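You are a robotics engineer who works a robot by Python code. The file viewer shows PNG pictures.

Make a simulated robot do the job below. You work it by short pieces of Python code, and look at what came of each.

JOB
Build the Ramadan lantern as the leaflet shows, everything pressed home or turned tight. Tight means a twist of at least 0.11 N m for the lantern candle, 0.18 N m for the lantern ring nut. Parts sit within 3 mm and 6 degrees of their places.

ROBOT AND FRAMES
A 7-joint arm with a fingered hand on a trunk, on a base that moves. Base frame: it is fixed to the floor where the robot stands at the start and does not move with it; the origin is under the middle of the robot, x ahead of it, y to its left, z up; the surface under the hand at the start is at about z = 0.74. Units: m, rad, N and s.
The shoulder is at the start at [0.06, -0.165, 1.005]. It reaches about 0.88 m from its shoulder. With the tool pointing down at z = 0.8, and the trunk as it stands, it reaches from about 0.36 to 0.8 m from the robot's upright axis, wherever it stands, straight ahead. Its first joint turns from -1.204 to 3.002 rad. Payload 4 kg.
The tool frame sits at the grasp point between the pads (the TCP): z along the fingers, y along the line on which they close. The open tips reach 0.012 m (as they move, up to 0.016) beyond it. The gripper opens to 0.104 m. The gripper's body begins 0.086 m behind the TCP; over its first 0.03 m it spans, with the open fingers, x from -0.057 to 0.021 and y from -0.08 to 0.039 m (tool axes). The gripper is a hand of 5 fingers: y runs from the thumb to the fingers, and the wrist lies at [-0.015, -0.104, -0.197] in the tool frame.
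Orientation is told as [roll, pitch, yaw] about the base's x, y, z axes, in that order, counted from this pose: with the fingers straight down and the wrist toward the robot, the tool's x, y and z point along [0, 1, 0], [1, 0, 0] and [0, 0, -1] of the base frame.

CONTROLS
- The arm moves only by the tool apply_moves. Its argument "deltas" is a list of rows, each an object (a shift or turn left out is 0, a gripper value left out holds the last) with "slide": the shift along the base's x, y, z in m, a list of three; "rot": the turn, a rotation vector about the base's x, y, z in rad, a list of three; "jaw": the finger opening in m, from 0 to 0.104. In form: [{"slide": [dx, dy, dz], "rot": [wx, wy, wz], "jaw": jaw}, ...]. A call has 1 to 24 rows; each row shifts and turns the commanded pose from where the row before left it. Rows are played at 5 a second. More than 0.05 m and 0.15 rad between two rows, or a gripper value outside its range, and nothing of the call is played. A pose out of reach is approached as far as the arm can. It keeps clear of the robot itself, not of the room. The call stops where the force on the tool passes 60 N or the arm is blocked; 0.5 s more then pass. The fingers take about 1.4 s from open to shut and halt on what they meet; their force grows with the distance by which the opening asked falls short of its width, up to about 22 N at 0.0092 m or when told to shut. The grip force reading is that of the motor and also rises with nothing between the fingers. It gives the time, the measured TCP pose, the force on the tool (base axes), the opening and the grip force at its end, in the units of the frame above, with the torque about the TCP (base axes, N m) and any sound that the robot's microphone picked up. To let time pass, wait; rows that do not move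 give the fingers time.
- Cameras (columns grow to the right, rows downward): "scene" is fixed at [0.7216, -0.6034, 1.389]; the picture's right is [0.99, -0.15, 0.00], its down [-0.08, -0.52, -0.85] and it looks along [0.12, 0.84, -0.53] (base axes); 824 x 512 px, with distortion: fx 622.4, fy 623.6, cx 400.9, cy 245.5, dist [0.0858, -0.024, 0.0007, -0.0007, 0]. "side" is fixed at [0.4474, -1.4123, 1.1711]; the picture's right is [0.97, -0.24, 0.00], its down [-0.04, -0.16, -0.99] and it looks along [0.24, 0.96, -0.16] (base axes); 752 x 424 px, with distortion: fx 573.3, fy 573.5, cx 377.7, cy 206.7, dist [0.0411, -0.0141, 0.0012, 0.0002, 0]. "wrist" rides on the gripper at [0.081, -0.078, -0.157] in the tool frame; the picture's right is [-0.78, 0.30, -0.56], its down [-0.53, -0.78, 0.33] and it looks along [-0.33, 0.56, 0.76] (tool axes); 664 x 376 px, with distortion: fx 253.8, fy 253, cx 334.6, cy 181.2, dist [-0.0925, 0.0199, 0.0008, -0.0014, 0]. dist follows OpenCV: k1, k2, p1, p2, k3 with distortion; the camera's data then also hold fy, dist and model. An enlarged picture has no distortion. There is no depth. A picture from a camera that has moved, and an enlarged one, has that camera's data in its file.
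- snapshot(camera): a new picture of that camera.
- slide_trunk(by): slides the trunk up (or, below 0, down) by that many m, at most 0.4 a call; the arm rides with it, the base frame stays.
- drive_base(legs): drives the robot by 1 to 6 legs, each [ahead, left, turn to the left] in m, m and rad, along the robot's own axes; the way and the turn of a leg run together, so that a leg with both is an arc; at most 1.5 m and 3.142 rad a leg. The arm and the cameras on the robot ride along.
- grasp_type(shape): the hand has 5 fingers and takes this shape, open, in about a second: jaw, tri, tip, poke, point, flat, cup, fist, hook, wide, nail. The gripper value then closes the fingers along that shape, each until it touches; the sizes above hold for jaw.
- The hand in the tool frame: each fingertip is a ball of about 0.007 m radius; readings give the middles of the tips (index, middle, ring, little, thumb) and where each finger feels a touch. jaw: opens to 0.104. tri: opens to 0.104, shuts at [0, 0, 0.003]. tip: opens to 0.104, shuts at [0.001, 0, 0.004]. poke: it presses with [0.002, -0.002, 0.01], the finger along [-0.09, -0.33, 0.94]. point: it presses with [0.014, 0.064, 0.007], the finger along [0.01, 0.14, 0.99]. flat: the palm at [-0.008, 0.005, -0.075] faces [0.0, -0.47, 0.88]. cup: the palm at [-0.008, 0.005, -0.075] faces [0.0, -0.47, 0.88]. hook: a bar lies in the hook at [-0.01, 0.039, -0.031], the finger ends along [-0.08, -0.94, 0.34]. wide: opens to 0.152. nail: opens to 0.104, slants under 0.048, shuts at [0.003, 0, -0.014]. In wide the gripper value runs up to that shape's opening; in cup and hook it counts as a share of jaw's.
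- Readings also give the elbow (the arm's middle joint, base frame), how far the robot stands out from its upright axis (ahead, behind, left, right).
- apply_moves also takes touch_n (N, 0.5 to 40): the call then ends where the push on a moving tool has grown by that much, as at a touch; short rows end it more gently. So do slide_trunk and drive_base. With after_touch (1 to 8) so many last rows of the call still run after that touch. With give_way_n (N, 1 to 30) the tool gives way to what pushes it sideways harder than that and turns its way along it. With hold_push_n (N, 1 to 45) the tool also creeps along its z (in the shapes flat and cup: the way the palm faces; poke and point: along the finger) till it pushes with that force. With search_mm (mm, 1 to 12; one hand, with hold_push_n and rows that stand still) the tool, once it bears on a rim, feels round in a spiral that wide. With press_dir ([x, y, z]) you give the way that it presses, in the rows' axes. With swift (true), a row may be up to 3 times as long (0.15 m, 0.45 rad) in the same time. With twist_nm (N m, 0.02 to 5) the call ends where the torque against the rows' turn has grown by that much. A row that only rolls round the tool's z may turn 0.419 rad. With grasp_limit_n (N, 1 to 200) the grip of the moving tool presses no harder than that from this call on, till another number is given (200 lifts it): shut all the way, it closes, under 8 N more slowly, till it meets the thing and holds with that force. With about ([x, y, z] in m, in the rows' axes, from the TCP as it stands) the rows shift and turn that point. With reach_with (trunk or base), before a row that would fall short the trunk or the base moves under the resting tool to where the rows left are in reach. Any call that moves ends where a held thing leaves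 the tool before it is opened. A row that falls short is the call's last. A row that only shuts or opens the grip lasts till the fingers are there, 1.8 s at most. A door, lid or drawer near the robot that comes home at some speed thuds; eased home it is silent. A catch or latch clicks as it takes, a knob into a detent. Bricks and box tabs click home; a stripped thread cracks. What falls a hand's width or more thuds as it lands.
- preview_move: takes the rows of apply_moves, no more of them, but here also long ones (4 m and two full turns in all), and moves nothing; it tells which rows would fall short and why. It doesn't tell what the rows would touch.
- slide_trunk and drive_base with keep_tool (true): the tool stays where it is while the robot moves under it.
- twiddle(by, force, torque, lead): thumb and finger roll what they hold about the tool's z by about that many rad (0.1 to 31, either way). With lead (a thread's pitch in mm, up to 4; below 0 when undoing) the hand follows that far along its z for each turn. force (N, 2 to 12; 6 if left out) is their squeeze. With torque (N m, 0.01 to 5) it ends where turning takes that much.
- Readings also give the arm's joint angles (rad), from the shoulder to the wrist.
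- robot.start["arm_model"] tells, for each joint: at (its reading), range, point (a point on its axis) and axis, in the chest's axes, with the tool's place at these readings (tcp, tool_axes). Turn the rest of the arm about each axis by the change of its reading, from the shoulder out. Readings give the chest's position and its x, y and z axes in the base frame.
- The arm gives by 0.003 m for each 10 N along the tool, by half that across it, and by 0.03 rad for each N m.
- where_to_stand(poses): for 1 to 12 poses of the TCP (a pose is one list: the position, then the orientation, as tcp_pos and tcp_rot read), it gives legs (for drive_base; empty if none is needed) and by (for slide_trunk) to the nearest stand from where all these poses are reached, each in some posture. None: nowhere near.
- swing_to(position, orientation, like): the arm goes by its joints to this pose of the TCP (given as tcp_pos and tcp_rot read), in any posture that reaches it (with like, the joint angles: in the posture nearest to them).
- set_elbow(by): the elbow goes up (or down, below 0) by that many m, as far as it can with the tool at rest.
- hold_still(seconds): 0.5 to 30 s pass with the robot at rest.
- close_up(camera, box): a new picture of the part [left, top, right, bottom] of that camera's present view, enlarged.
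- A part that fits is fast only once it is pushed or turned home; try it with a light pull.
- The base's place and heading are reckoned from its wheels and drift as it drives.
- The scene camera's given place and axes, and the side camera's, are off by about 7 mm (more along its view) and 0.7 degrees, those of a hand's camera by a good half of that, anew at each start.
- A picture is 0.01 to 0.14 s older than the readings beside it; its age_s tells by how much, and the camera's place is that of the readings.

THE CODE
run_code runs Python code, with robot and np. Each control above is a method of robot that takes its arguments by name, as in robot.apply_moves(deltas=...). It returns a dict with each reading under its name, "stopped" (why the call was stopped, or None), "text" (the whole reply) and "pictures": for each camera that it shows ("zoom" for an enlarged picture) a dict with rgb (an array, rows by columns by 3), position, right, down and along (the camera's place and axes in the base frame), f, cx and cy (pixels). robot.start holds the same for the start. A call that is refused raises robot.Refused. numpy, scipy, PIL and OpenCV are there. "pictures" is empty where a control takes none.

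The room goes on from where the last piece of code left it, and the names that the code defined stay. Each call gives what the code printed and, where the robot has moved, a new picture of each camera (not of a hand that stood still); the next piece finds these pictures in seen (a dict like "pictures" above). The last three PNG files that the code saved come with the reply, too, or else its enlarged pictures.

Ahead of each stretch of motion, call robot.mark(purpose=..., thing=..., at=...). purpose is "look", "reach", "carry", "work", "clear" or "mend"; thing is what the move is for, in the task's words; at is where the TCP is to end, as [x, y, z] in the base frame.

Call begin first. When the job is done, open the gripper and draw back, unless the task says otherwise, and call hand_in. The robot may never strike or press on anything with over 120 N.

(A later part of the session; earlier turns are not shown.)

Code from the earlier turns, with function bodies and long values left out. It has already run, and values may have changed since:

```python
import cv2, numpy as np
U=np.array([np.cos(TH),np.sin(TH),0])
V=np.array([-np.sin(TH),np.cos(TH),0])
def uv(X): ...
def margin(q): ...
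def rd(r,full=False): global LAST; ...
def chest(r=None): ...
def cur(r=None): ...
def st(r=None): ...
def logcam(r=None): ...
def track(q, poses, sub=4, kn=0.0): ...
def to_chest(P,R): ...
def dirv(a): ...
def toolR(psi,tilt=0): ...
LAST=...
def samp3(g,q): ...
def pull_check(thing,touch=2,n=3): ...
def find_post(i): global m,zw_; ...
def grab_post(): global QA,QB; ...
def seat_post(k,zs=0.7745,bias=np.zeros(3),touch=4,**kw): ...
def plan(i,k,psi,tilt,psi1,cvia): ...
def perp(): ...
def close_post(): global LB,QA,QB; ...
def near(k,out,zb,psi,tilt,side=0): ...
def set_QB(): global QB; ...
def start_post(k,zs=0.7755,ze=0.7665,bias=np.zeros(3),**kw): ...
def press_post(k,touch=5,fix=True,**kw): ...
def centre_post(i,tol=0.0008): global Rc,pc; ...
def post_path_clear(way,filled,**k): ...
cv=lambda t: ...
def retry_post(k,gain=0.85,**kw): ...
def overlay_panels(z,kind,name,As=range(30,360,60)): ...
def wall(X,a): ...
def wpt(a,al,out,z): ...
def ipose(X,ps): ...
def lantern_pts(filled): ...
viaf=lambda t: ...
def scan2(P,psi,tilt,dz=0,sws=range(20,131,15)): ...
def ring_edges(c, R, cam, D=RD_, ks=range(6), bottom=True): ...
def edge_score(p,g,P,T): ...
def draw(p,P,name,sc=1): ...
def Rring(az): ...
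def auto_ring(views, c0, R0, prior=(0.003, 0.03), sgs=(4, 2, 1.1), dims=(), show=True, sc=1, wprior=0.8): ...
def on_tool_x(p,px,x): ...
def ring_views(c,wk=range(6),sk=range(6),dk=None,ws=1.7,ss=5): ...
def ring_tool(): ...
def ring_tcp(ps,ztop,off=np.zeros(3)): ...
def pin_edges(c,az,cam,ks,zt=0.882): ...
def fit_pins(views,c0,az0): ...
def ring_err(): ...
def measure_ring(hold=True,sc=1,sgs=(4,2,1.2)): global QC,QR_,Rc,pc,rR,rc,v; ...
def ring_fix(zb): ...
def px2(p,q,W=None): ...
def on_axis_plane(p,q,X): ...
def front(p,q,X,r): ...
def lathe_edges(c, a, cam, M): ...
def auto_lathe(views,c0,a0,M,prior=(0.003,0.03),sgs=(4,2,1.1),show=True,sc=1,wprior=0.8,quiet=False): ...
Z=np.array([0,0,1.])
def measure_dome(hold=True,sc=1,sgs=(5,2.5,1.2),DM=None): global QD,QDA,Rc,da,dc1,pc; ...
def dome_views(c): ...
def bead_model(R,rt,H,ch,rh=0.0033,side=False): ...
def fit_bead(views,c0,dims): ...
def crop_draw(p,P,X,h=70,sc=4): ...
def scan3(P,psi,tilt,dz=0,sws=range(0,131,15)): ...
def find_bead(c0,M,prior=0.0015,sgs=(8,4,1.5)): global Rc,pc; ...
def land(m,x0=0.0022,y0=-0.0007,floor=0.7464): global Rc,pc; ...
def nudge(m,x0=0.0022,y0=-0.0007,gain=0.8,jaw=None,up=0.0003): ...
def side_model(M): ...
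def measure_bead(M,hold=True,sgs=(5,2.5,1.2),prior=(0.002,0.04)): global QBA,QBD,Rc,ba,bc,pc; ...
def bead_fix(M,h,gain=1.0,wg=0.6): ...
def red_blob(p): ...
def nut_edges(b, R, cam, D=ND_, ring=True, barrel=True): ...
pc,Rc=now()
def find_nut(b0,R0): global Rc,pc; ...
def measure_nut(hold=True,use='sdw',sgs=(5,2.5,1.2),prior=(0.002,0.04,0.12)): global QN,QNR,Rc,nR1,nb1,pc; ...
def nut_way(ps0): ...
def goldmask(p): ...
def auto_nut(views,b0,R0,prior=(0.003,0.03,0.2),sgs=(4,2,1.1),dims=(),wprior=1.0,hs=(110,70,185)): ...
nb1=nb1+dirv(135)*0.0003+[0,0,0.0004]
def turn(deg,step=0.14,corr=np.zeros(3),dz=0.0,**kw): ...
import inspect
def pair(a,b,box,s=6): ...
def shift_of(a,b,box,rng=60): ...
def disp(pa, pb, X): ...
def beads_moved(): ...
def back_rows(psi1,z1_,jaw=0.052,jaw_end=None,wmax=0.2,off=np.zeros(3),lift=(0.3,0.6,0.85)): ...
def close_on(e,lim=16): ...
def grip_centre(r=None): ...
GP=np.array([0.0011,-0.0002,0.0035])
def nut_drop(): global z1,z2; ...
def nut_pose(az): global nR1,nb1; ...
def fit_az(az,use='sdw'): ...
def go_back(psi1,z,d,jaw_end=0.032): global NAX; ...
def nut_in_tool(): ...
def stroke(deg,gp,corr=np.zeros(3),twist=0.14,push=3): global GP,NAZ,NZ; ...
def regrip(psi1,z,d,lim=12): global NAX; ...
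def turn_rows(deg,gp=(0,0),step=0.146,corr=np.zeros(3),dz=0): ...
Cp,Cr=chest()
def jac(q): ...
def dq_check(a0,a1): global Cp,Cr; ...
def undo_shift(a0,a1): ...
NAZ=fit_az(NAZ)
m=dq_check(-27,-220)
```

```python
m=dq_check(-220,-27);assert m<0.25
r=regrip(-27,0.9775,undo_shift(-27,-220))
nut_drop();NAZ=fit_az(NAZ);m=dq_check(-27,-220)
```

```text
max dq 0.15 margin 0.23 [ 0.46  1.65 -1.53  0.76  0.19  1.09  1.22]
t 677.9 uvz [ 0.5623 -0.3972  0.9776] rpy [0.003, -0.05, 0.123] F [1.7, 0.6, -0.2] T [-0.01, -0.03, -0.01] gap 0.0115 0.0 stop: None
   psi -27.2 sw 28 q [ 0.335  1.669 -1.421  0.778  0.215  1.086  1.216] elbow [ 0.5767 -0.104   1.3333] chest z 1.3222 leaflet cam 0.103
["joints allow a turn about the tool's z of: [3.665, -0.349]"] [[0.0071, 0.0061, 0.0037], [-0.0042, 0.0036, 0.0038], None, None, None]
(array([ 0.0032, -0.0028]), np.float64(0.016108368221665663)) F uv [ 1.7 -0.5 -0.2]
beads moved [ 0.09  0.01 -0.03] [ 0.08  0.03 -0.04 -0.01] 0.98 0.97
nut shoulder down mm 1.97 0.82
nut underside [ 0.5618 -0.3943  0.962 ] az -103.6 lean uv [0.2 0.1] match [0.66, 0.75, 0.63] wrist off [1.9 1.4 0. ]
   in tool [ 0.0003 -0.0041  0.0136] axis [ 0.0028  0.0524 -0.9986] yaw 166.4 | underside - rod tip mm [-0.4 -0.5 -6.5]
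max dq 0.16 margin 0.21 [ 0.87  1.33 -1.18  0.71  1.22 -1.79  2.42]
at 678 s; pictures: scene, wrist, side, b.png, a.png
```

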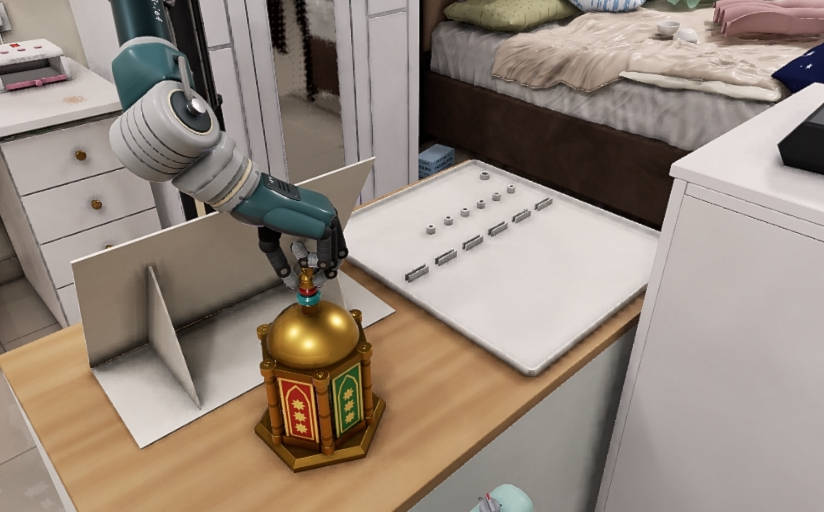

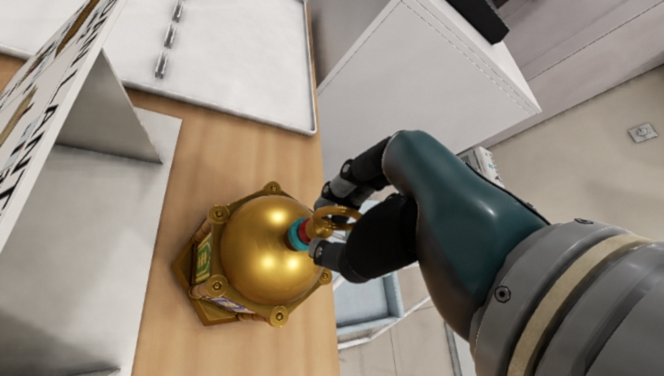

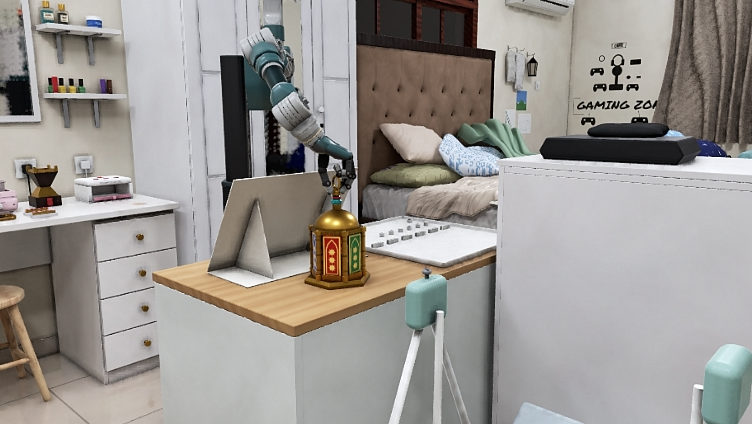

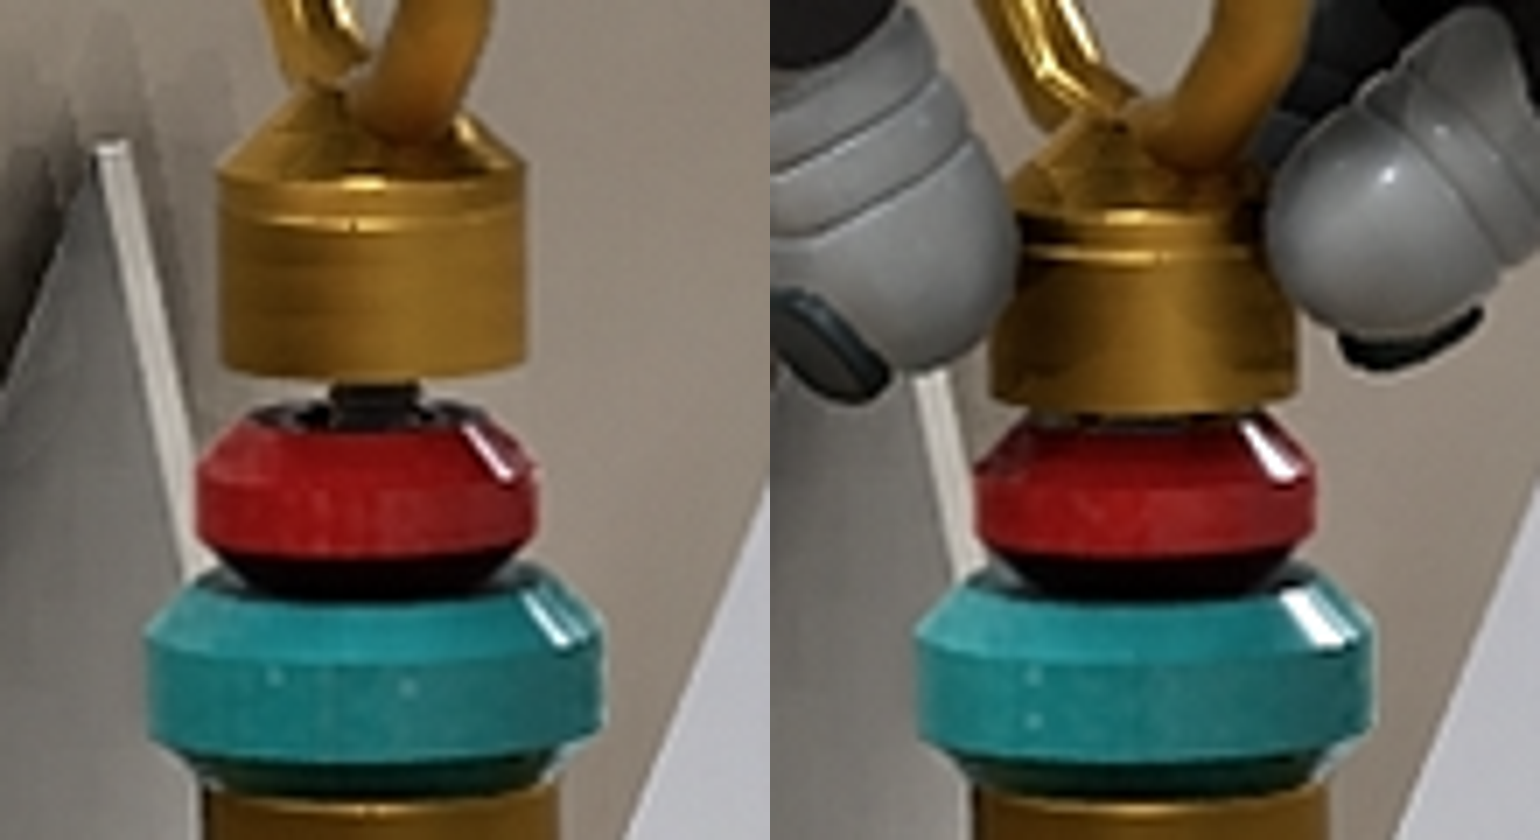

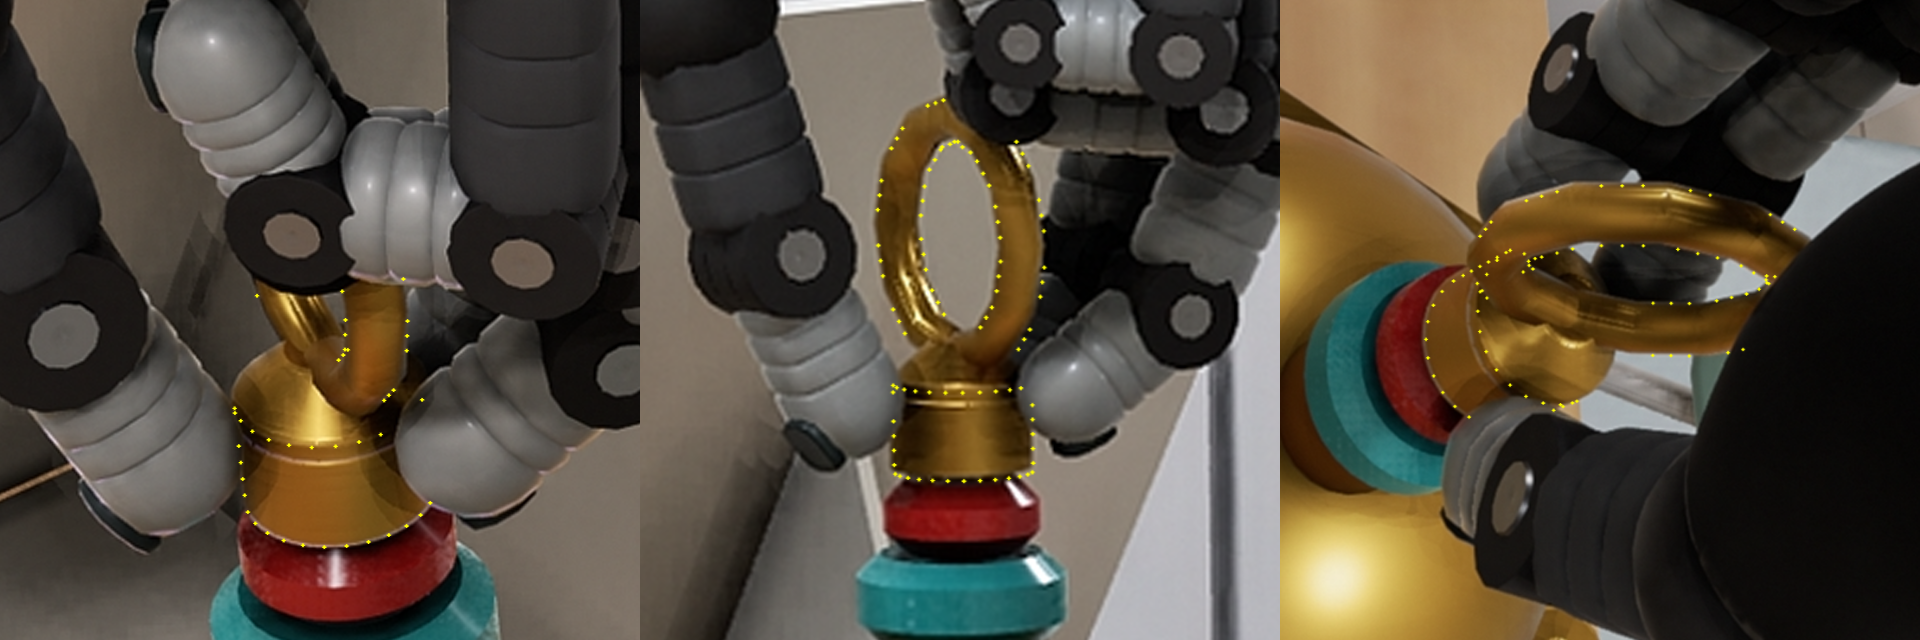

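```python
print(LAST['text'])
w=robot.snapshot(camera='wrist');print({k:v for k,v in w.items() if k not in('pictures','text')});print(w['text'])
```

```text
time: 677.9
tcp_pos: [0.6883, -0.0125, 0.9776]
tcp_rot: [0.003, -0.05, 0.123]
contact_force: [1.7, 0.6, -0.2]
torque: [-0.01, -0.03, -0.01]
finger_gap: 0.0115
finger_force: 0.0
shape: tri
fingertips: [[0.0087, 0.0123, 0.0049], [-0.0081, 0.0087, 0.0038], [-0.0246, -0.0062, -0.0554], [-0.0364, -0.01, -0.0622], [-0.0001, -0.0186, 0.0025]]
touch: [[0.0071, 0.0061, 0.0037], [-0.0042, 0.0036, 0.0038], -, -, -]
joint angles: [0.335, 1.669, -1.421, 0.778, 0.215, 1.086, 1.216]
elbow: [0.5354, 0.2381, 1.3333]
joints allow a turn about the tool's z of: [3.665, -0.349]
trunk travel left (down, up): [-0.817, 0.093]
robot x, y, heading: [0.5623, 0.7448, -0.174]
stands out: [0.304, 0.24, 0.24, 0.82]
chest position: [0.5646, 0.7385, 1.3222]
chest axes: [[0.9851, -0.1721, -0.0006], [0.1721, 0.9851, 0.0051], [-0.0003, -0.0051, 1.0]]
{'stopped': None, 'taken': ''}
taken
at 678 s; pictures: none, as the robot has not moved
```

```python
def reclose(ex,ey,dz,lim=12):
    e=cur()[1]@np.array([ex,ey,0]);e[2]=dz
    robot.mark(purpose='reach',thing='lantern ring nut',at=(cur()[0]+e).tolist())
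    rows=[{'slide':(e*0.5).tolist(),'jaw':0.026},{'slide':(e*0.5).tolist(),'jaw':0.024},{'jaw':0.0}]
    r=rd(robot.apply_moves(deltas=rows,grasp_limit_n=lim));print([l for l in r['text'].split('\n') if 'heard' in l],r['fingertips'],r.get('touch'),'F uv',uv(np.array(r['contact_force'])).round(1),grip_centre());logcam();return r
r=reclose(0.0016,-0.0018,-0.0008)
nut_drop();NAZ=fit_az(NAZ)
```

```text
t 680.1 uvz [ 0.5624 -0.3942  0.9749] rpy [0.001, -0.049, 0.121] F [-0.3, -0.3, 0.7] T [-0.01, 0.02, -0.02] gap 0.008 10.0 stop: None
[] [[0.0091, 0.0114, 0.005], [-0.0096, 0.009, 0.0045], [-0.0246, -0.006, -0.0644], [-0.037, -0.0057, -0.0703], [-0.0008, -0.0156, 0.0038]] [[0.007, 0.007, 0.0024], [-0.0067, 0.0051, 0.0029], None, None, [-0.0009, -0.0095, 0.0015]] F uv [-0.4 -0.1  0.7] (array([ 0.0012, -0.001 ]), np.float64(0.014720627467222967))
beads moved [ 0.1   0.02 -0.02] [ 0.07  0.03 -0.03 -0.01] 0.98 0.97
nut shoulder down mm 1.95 0.74
nut underside [ 0.5619 -0.3943  0.9622] az -103.9 lean uv [-0.  -0.1] match [0.71, 0.76, 0.68] wrist off [ 1.8 -0.   0.6]
   in tool [ 0.0006 -0.0032  0.012 ] axis [-0.0011  0.049  -0.9988] yaw 166.7 | underside - rod tip mm [-0.4 -0.5 -6.3]
at 680 s; pictures: scene, wrist, side, b.png, a.png
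```

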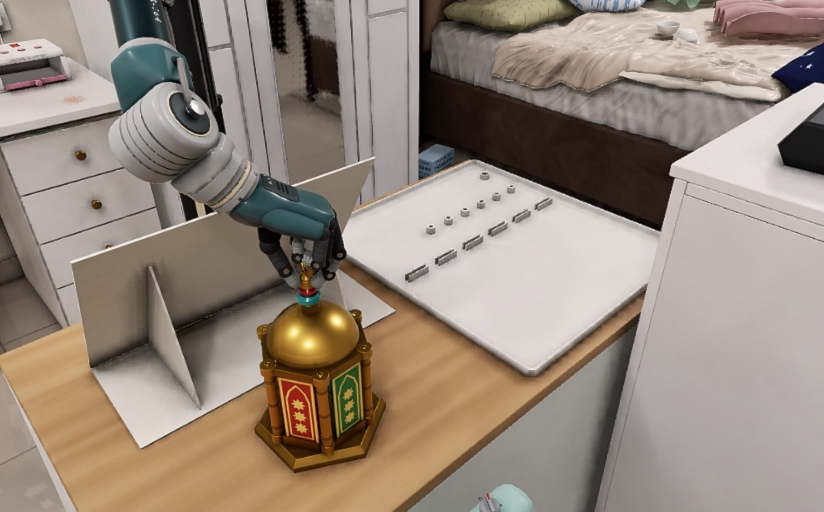

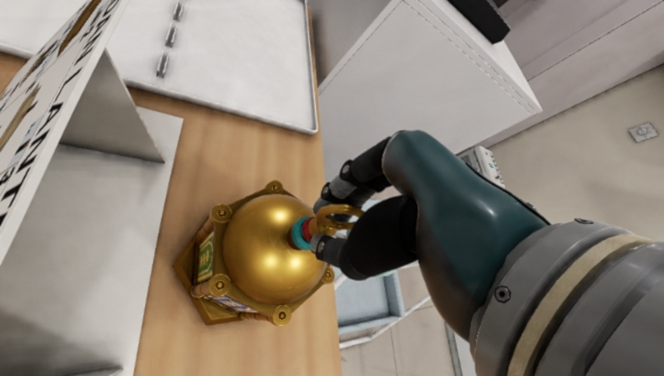

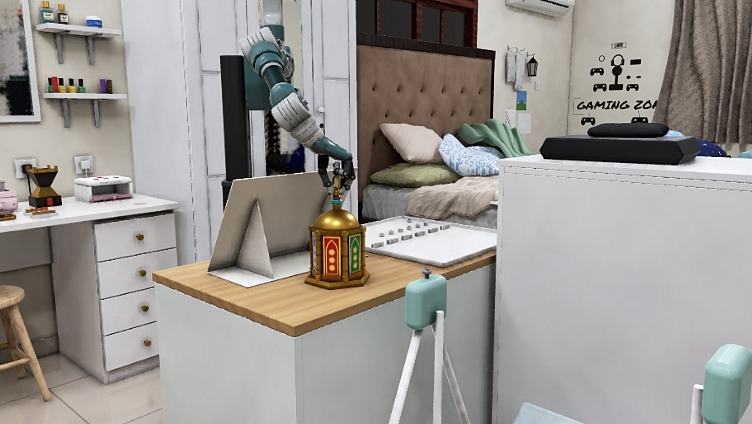

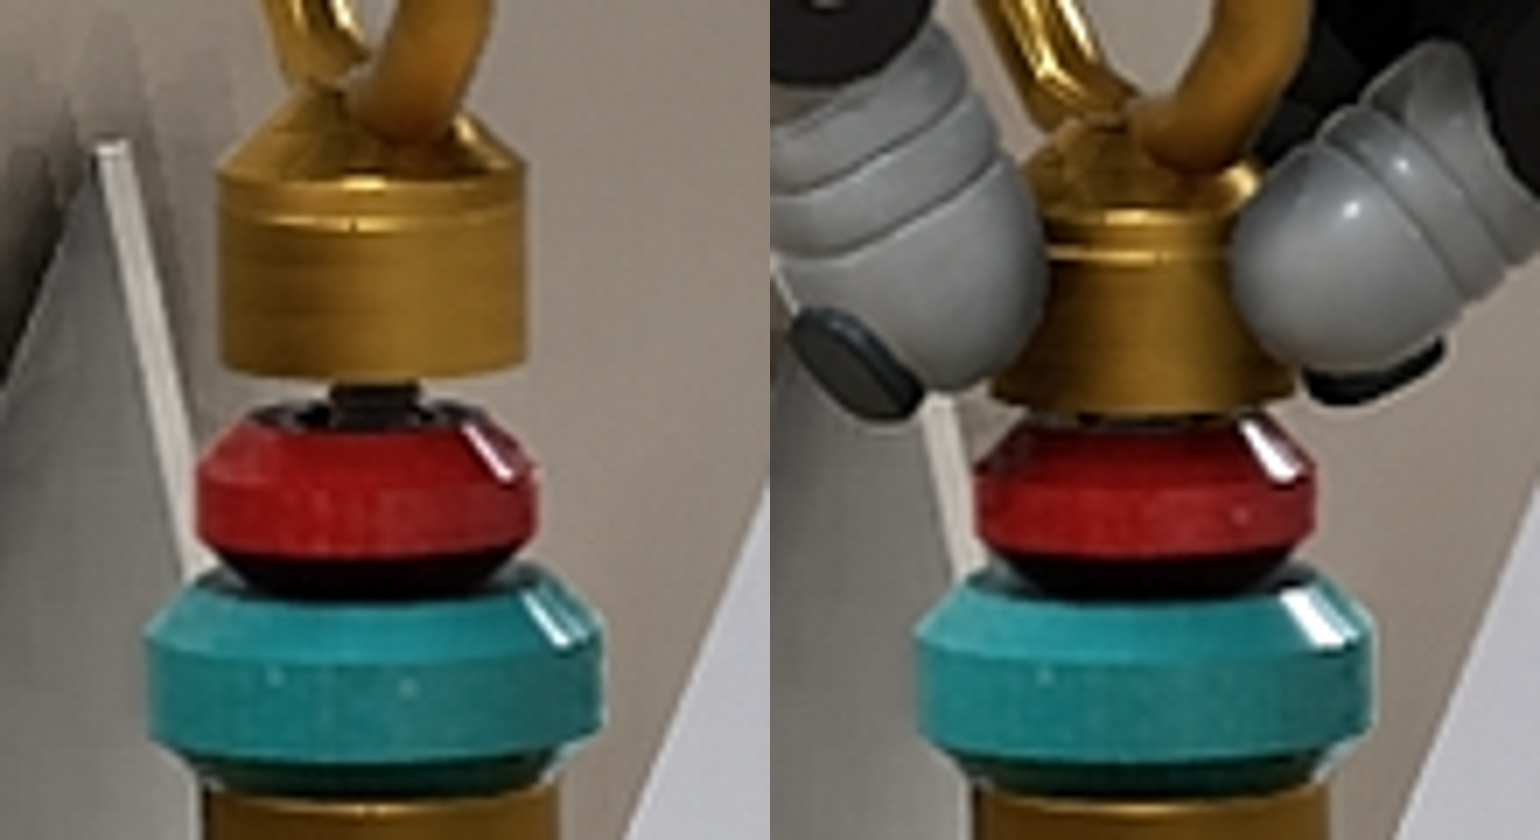

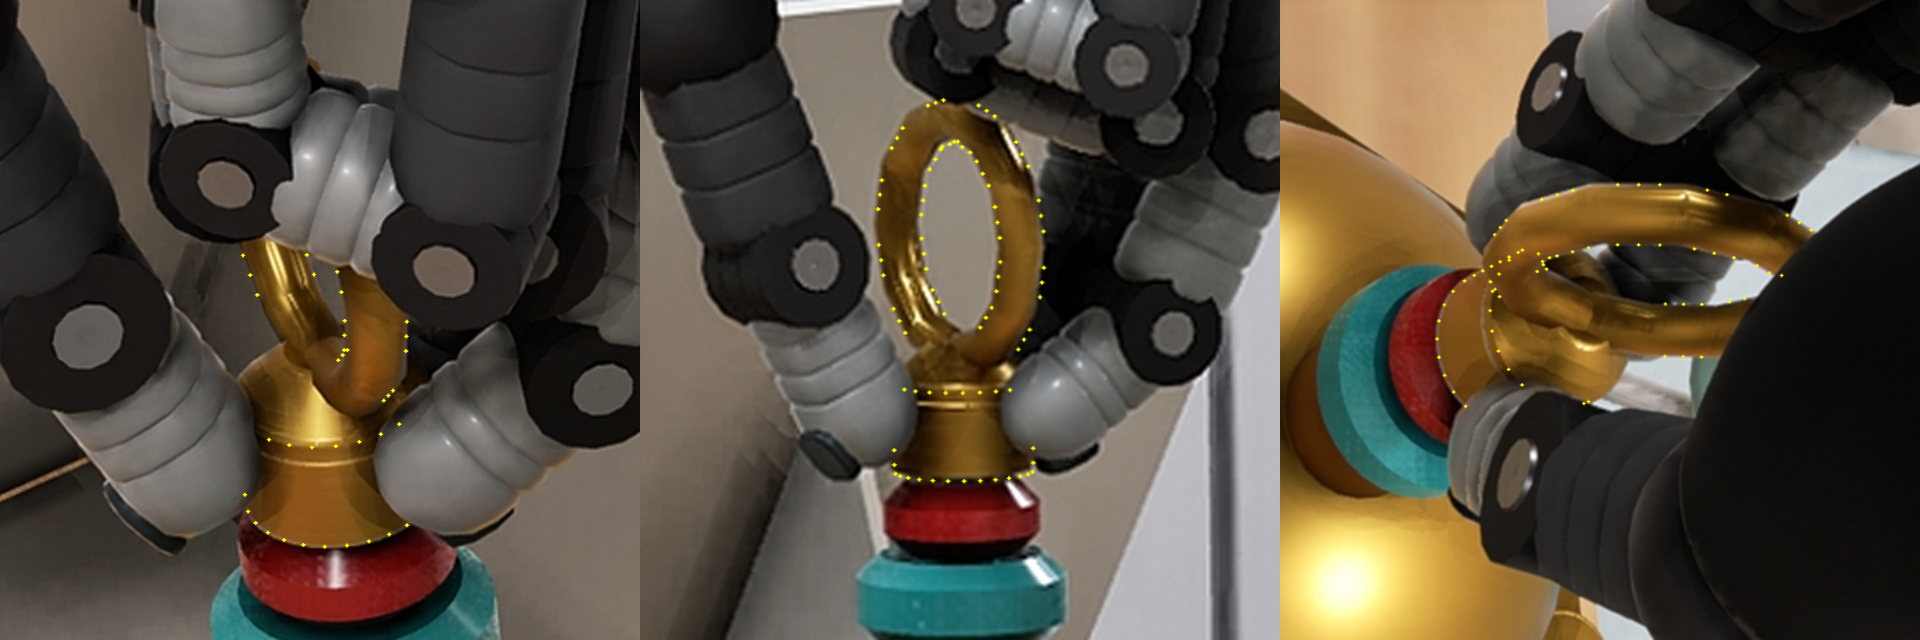

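```python
r=stroke(-193,(0.0009,-0.0007),push=4)
```

```text
t 685.3 uvz [ 0.5644 -0.3932  0.9714] rpy [-0.01, -0.058, 3.039] F [0.7, -1.2, 5.0] T [0.04, -0.02, 0.08] gap 0.0076 11.6 stop: None
   psi 139.9 sw 72 q [ 0.927  1.358 -1.307  0.75   1.307 -1.768  2.445] elbow [ 0.6386 -0.1476  1.2707] chest z 1.3212 leaflet hand 0.153
[] [[0.0056, 0.0073, 0.0048], [-0.0058, 0.0051, 0.0048], None, None, [0.0006, -0.0099, 0.0029]]
(array([ 0.0016, -0.0014]), np.float64(0.013550909575938392)) F uv [-0.1 -1.4  5. ] ["joints allow a turn about the tool's z of: [0.175, -2.094]"]
beads moved [0.11 0.   0.02] [-0.01 -0.    0.    0.  ] 0.98 0.96
nut shoulder down mm 2.47 0.95
nut underside [ 0.5616 -0.3944  0.9616] az -109.6 lean uv [-0.2  0.2] match [0.66, 0.77, 0.63] wrist off [0.  0.1 0. ]
   in tool [ 0.0022 -0.0016  0.0096] axis [-0.0099  0.0618 -0.998 ] yaw -20.4 | underside - rod tip mm [-0.6 -0.6 -6.9]
at 685 s; pictures: scene, wrist, side, b.png, a.png
```

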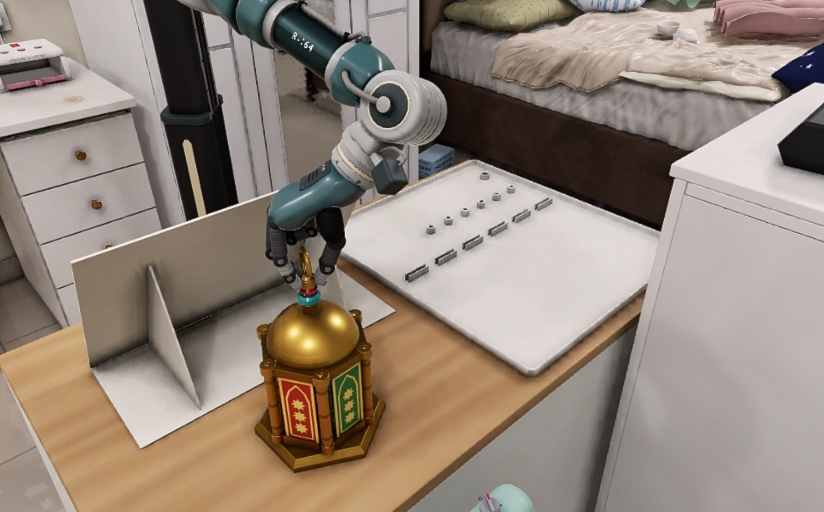

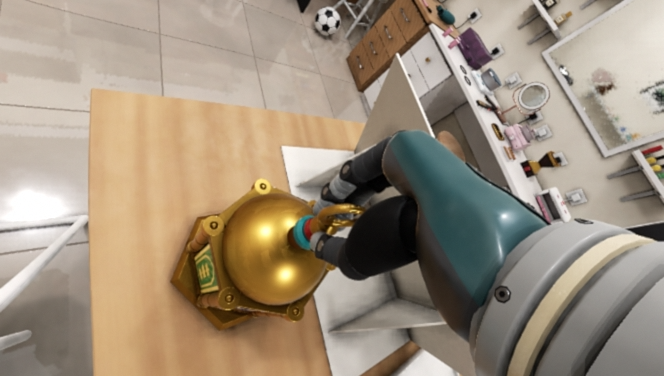

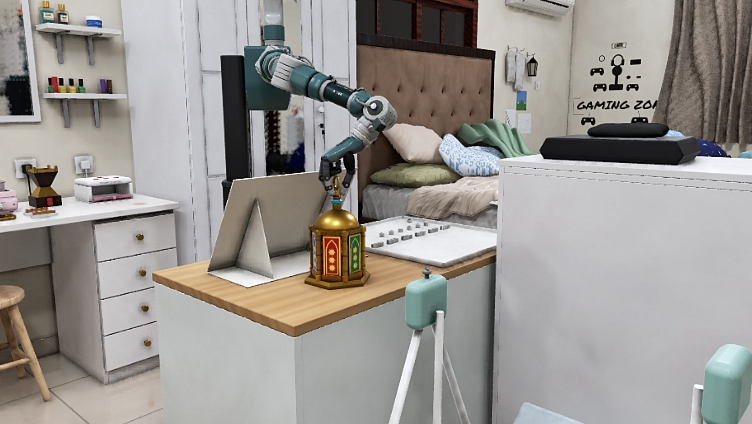

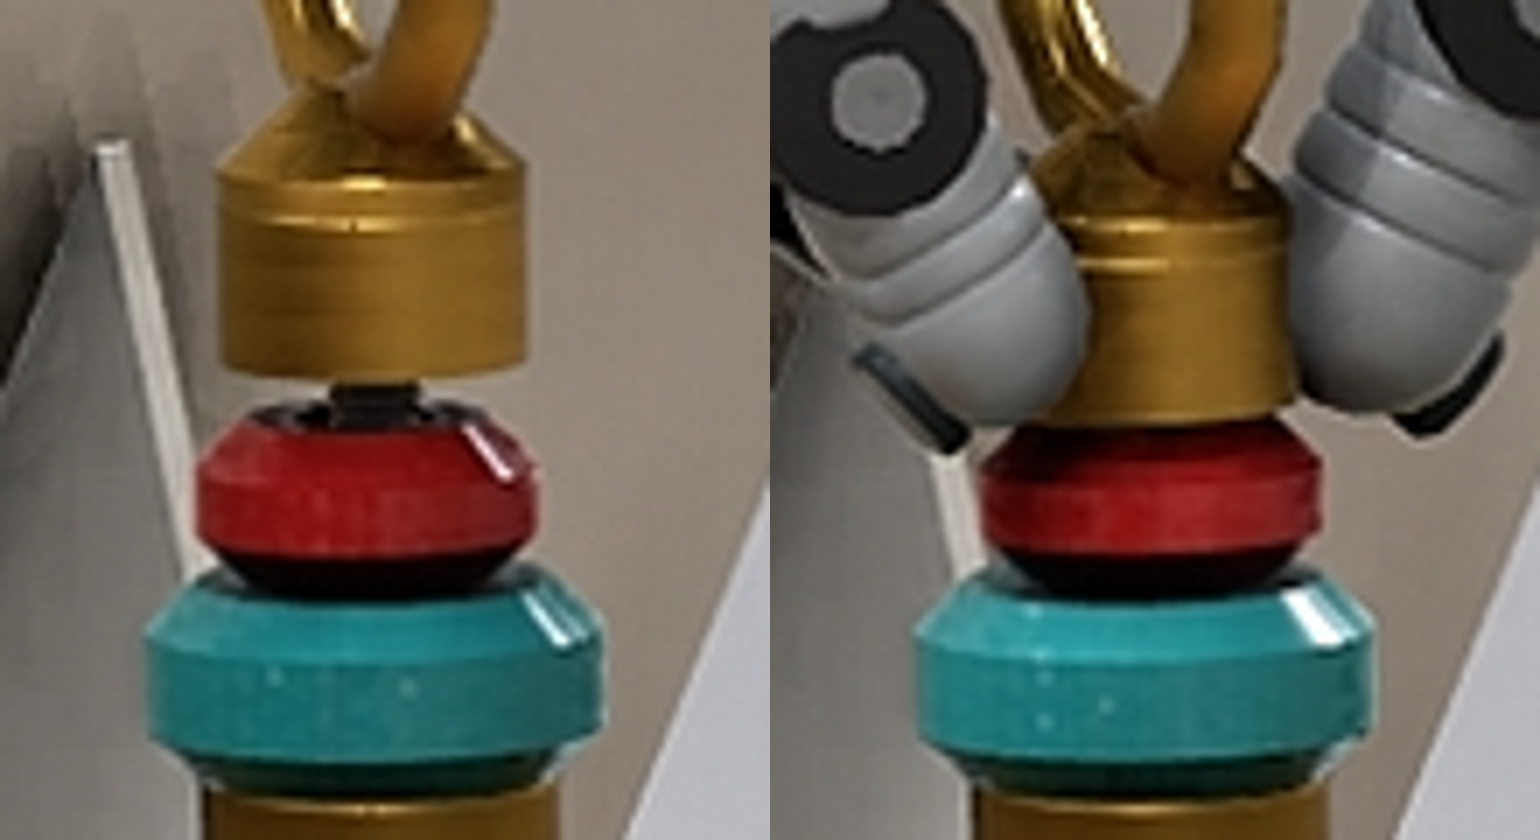

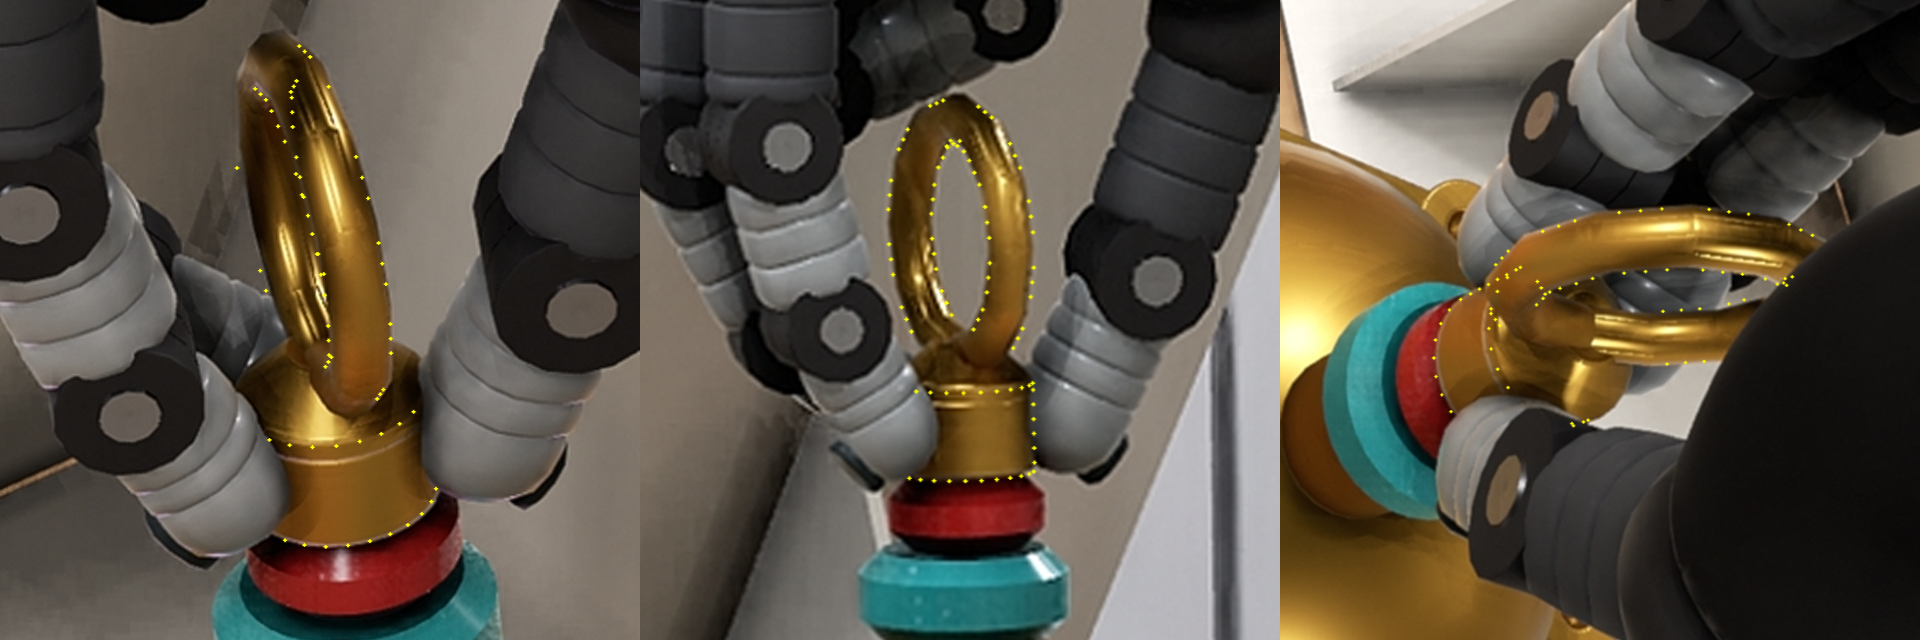

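```python
exec(inspect.getsource(auto_nut).replace("    b,R=pose(x);print(","    globals()['WOFF']=x[6:9]*1e-3;b,R=pose(x);print("))
def centre_est():
    c=Rc.T@(nb1+WOFF+Z*0.009-pc)+np.array([0.0003,0,0]);print('nut axis in tool mm',(c*1e3).round(1));return c
def cycle_grip(a0,a1,z,lim=12,want=(0.0005,-0.0003),h=0.0095):
    global NAZ
    m=dq_check(a0,a1);assert m<0.3
    r=go_back(a1,z,undo_shift(a1,a0),jaw_end=0.030);assert not r['stopped']
    nut_drop();NAZ=fit_az(NAZ);c=centre_est();assert np.linalg.norm(c[:2])<0.006
    e=Rc@np.array([c[0]-want[0],c[1]-want[1],0]);e[2]=np.clip((nb1[2]+h+0.0035)-(pc[2]+cur()[0][2])/2,-0.003,0.003);print('shift',(uv(e)*1e3).round(1))
    rows=[{'slide':(e*0.65).tolist(),'jaw':0.026},{'slide':(e*0.35).tolist(),'jaw':0.022},{'jaw':0.0}]
    robot.mark(purpose='reach',thing='lantern ring nut',at=(cur()[0]+e).tolist())
    r=rd(robot.apply_moves(deltas=rows,grasp_limit_n=lim));print([l for l in r['text'].split('\n') if 'heard' in l],r['fingertips'],r.get('touch'),'F tool',(cur()[1].T@np.array(r['contact_force'])).round(1),grip_centre());logcam()
    nut_drop();NAZ=fit_az(NAZ);centre_est();return r
r=cycle_grip(-220,-27,0.976);m=dq_check(-27,-220)
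```

```text
max dq 0.16 margin 0.24 [ 0.33  1.65 -1.42  0.77  0.23  1.08  1.2 ]
t 690.7 uvz [ 0.5642 -0.3947  0.9741] rpy [0.009, -0.045, 0.126] F [0.0, 0.2, 0.6] T [0.02, -0.01, -0.02] gap 0.0288 0.0 stop: None
   psi -27.0 sw 23 q [ 0.07   1.672 -1.222  0.78   0.283  1.091  1.192] elbow [ 0.583  -0.1075  1.338 ] chest z 1.321 leaflet cam 0.1
["joints allow a turn about the tool's z of: [3.665, -0.175]"] [[0.0082, 0.0227, 0.0039], [-0.0091, 0.0226, 0.004], [-0.025, -0.0074, -0.0551], [-0.0358, -0.0095, -0.0606], [-0.0004, -0.0225, 0.003]] None
beads moved [ 0.03  0.01 -0.03] [ 0.07  0.03 -0.03 -0.01] 0.98 0.98
nut shoulder down mm 2.49 0.96
nut underside [ 0.5618 -0.3942  0.9616] az -110.7 lean uv [ 0.1 -0.1] match [0.67, 0.77, 0.67] wrist off [1.9 0.  0.5]
   in tool [-0.0002 -0.0046  0.0125] axis [ 0.0071  0.0455 -0.9989] yaw 173.6 | underside - rod tip mm [-0.4 -0.4 -6.9]
nut axis in tool mm [ 1.1 -2.5  3. ]
shift [-1.7  1.5  0.4]
t 693.2 uvz [ 0.5623 -0.3932  0.9743] rpy [0.009, -0.045, 0.126] F [3.1, -0.2, -0.5] T [-0.02, -0.01, 0.0] gap 0.0142 11.2 stop: None
[] [[0.0087, 0.0117, 0.0032], [-0.0079, 0.0123, 0.0039], [-0.0257, -0.007, -0.0617], [-0.0367, -0.0089, -0.0669], [0.0007, -0.0148, 0.0019]] [[0.0062, 0.0072, 0.0026], [-0.0058, 0.0068, 0.0035], None, None, [-0.0006, -0.0087, 0.0031]] F tool [-0.6  3.   0.6] (array([-0.    , -0.0001]), np.float64(0.014698898913160596))
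beads moved [ 0.02  0.02 -0.03] [ 0.07  0.02 -0.03 -0.01] 0.98 0.98
nut shoulder down mm 2.46 0.84
nut underside [ 0.5618 -0.3943  0.9616] az -110.9 lean uv [-0.  0.] match [0.63, 0.76, 0.71] wrist off [1.3 0.1 0.4]
   in tool [-0.0008 -0.0021  0.0129] axis [ 0.0074  0.045  -0.999 ] yaw 173.9 | underside - rod tip mm [-0.5 -0.6 -6.9]
nut axis in tool mm [ 0.2 -0.5  3.6]
max dq 0.36 margin 0.28 [ 1.12  1.36 -1.61  0.74  1.41 -1.72  2.45]
at 693 s; pictures: scene, wrist, side, b.png, a.png
```

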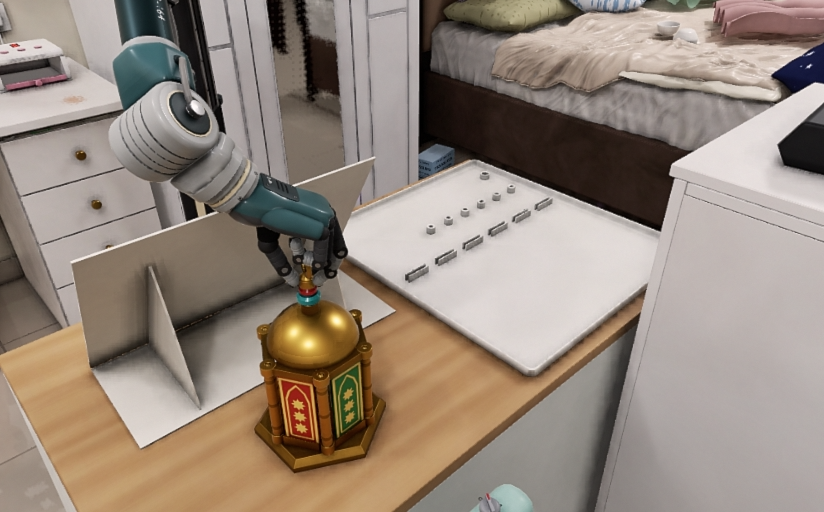

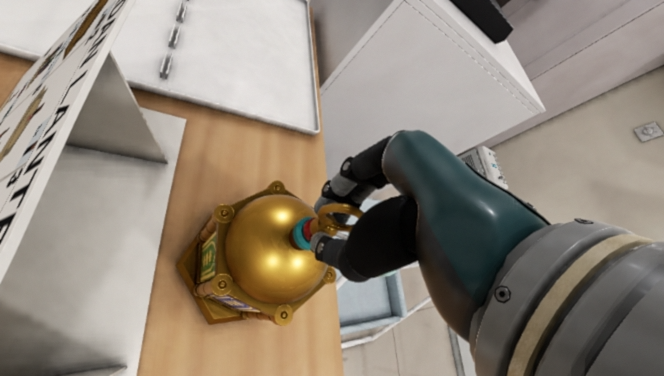

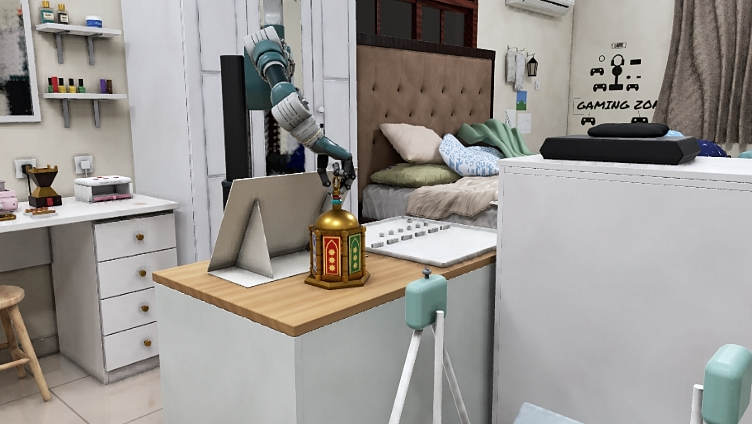

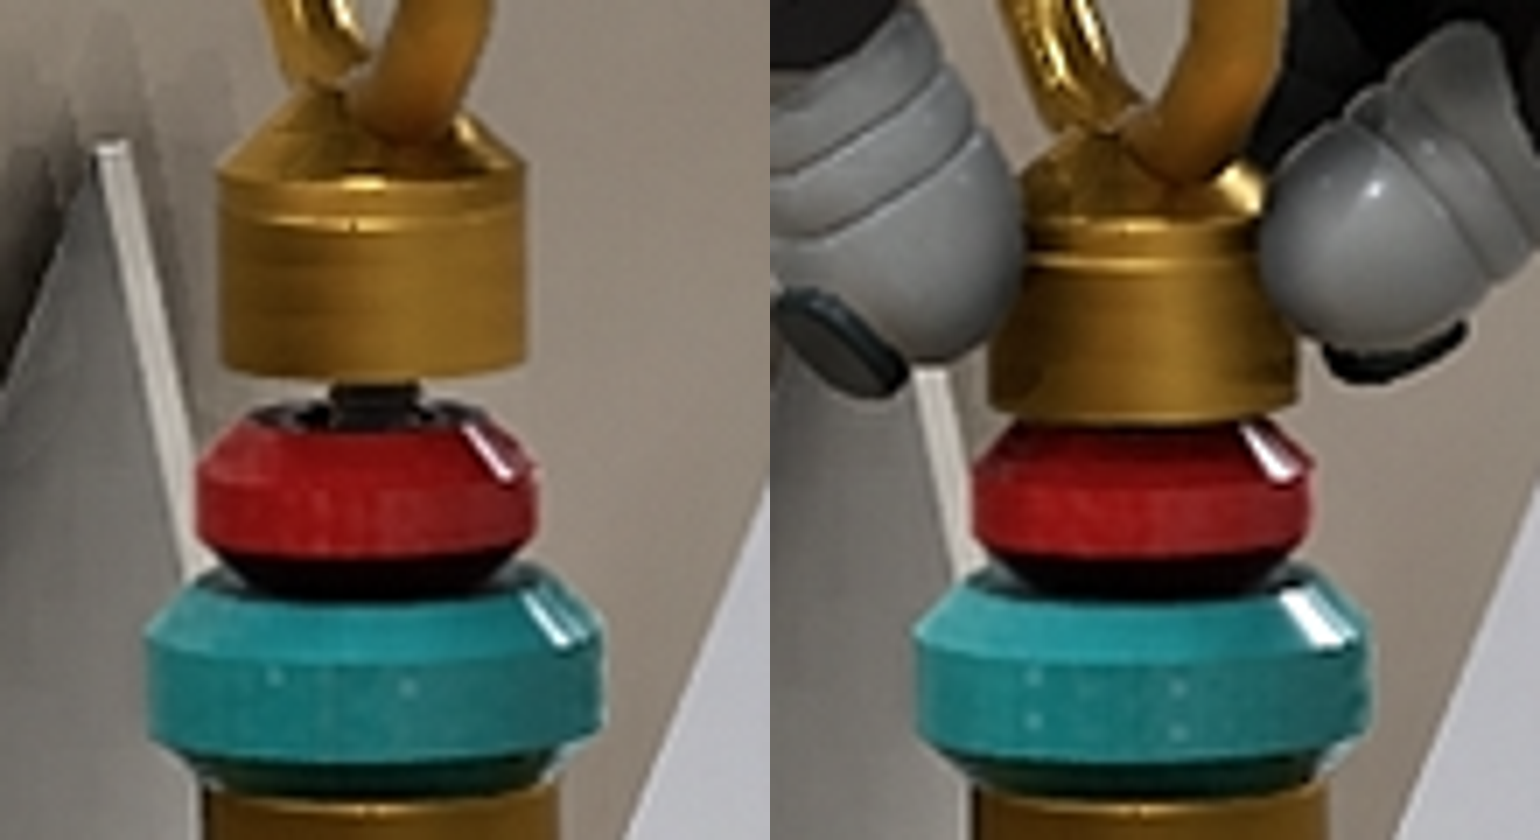

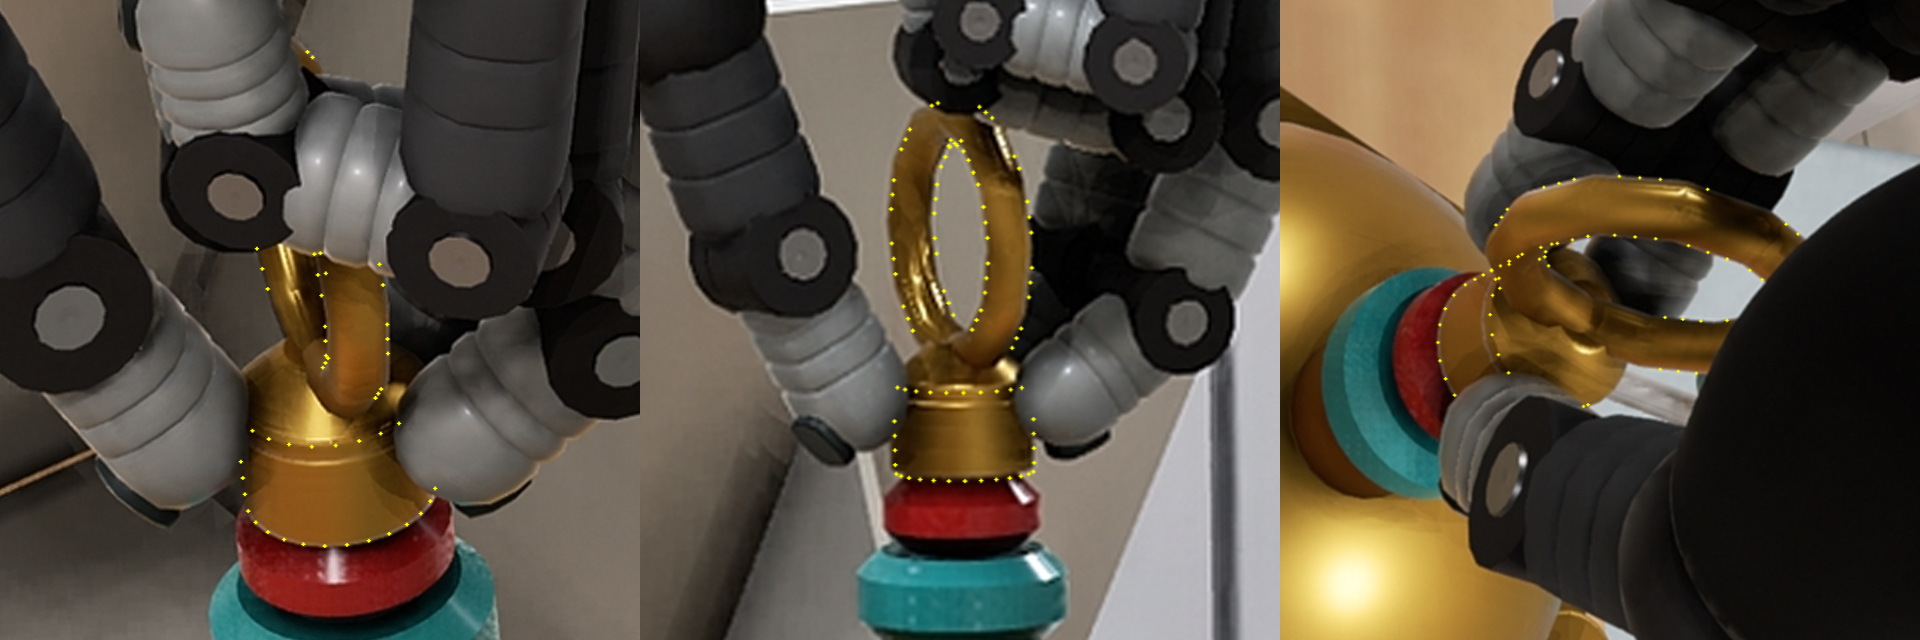

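```python
robot.mark(purpose='work',thing='lantern ring nut',at=cur()[0].tolist())
r=rd(robot.set_elbow(by=-0.013));st();print([l for l in r['text'].split('\n') if 'heard' in l],'F tool',(cur()[1].T@np.array(r['contact_force'])).round(1),grip_centre())
m=dq_check(-27,-220);nut_drop();NAZ=fit_az(NAZ);centre_est()
```

```text
t 694.9 uvz [ 0.5628 -0.3928  0.9751] rpy [0.007, -0.045, 0.127] F [0.0, 0.0, 0.1] T [-0.02, -0.03, 0.0] gap 0.0121 8.5 stop: None
   psi -26.9 sw 29 q [ 0.414  1.677 -1.489  0.792  0.194  1.084  1.222] elbow [ 0.5728 -0.1024  1.3349] chest z 1.3202 leaflet cam 0.1
['heard: pop'] F tool [ 0.   0.  -0.1] (array([ 0.0003, -0.0005]), np.float64(0.014637730183647486))
max dq 0.15 margin 0.21 [ 0.85  1.34 -1.16  0.74  1.23 -1.8   2.43]
beads moved [-0.88  0.67  0.97] [ 0.06  0.02 -0.03 -0.01] 0.97 0.97
nut shoulder down mm 1.60 0.84
nut underside [ 0.5607 -0.3933  0.9625] az -111.0 lean uv [-0.2  0.1] match [0.64, 0.75, 0.71] wrist off [ 1.4 -0.4  0.6]
   in tool [-0.0008 -0.0023  0.0138] axis [ 0.0067  0.0421 -0.9991] yaw 174.0 | underside - rod tip mm [-1.6  0.4 -6. ]
nut axis in tool mm [-0.1 -0.5  4.3]
at 695 s; pictures: scene, wrist, side, b.png, a.png
```

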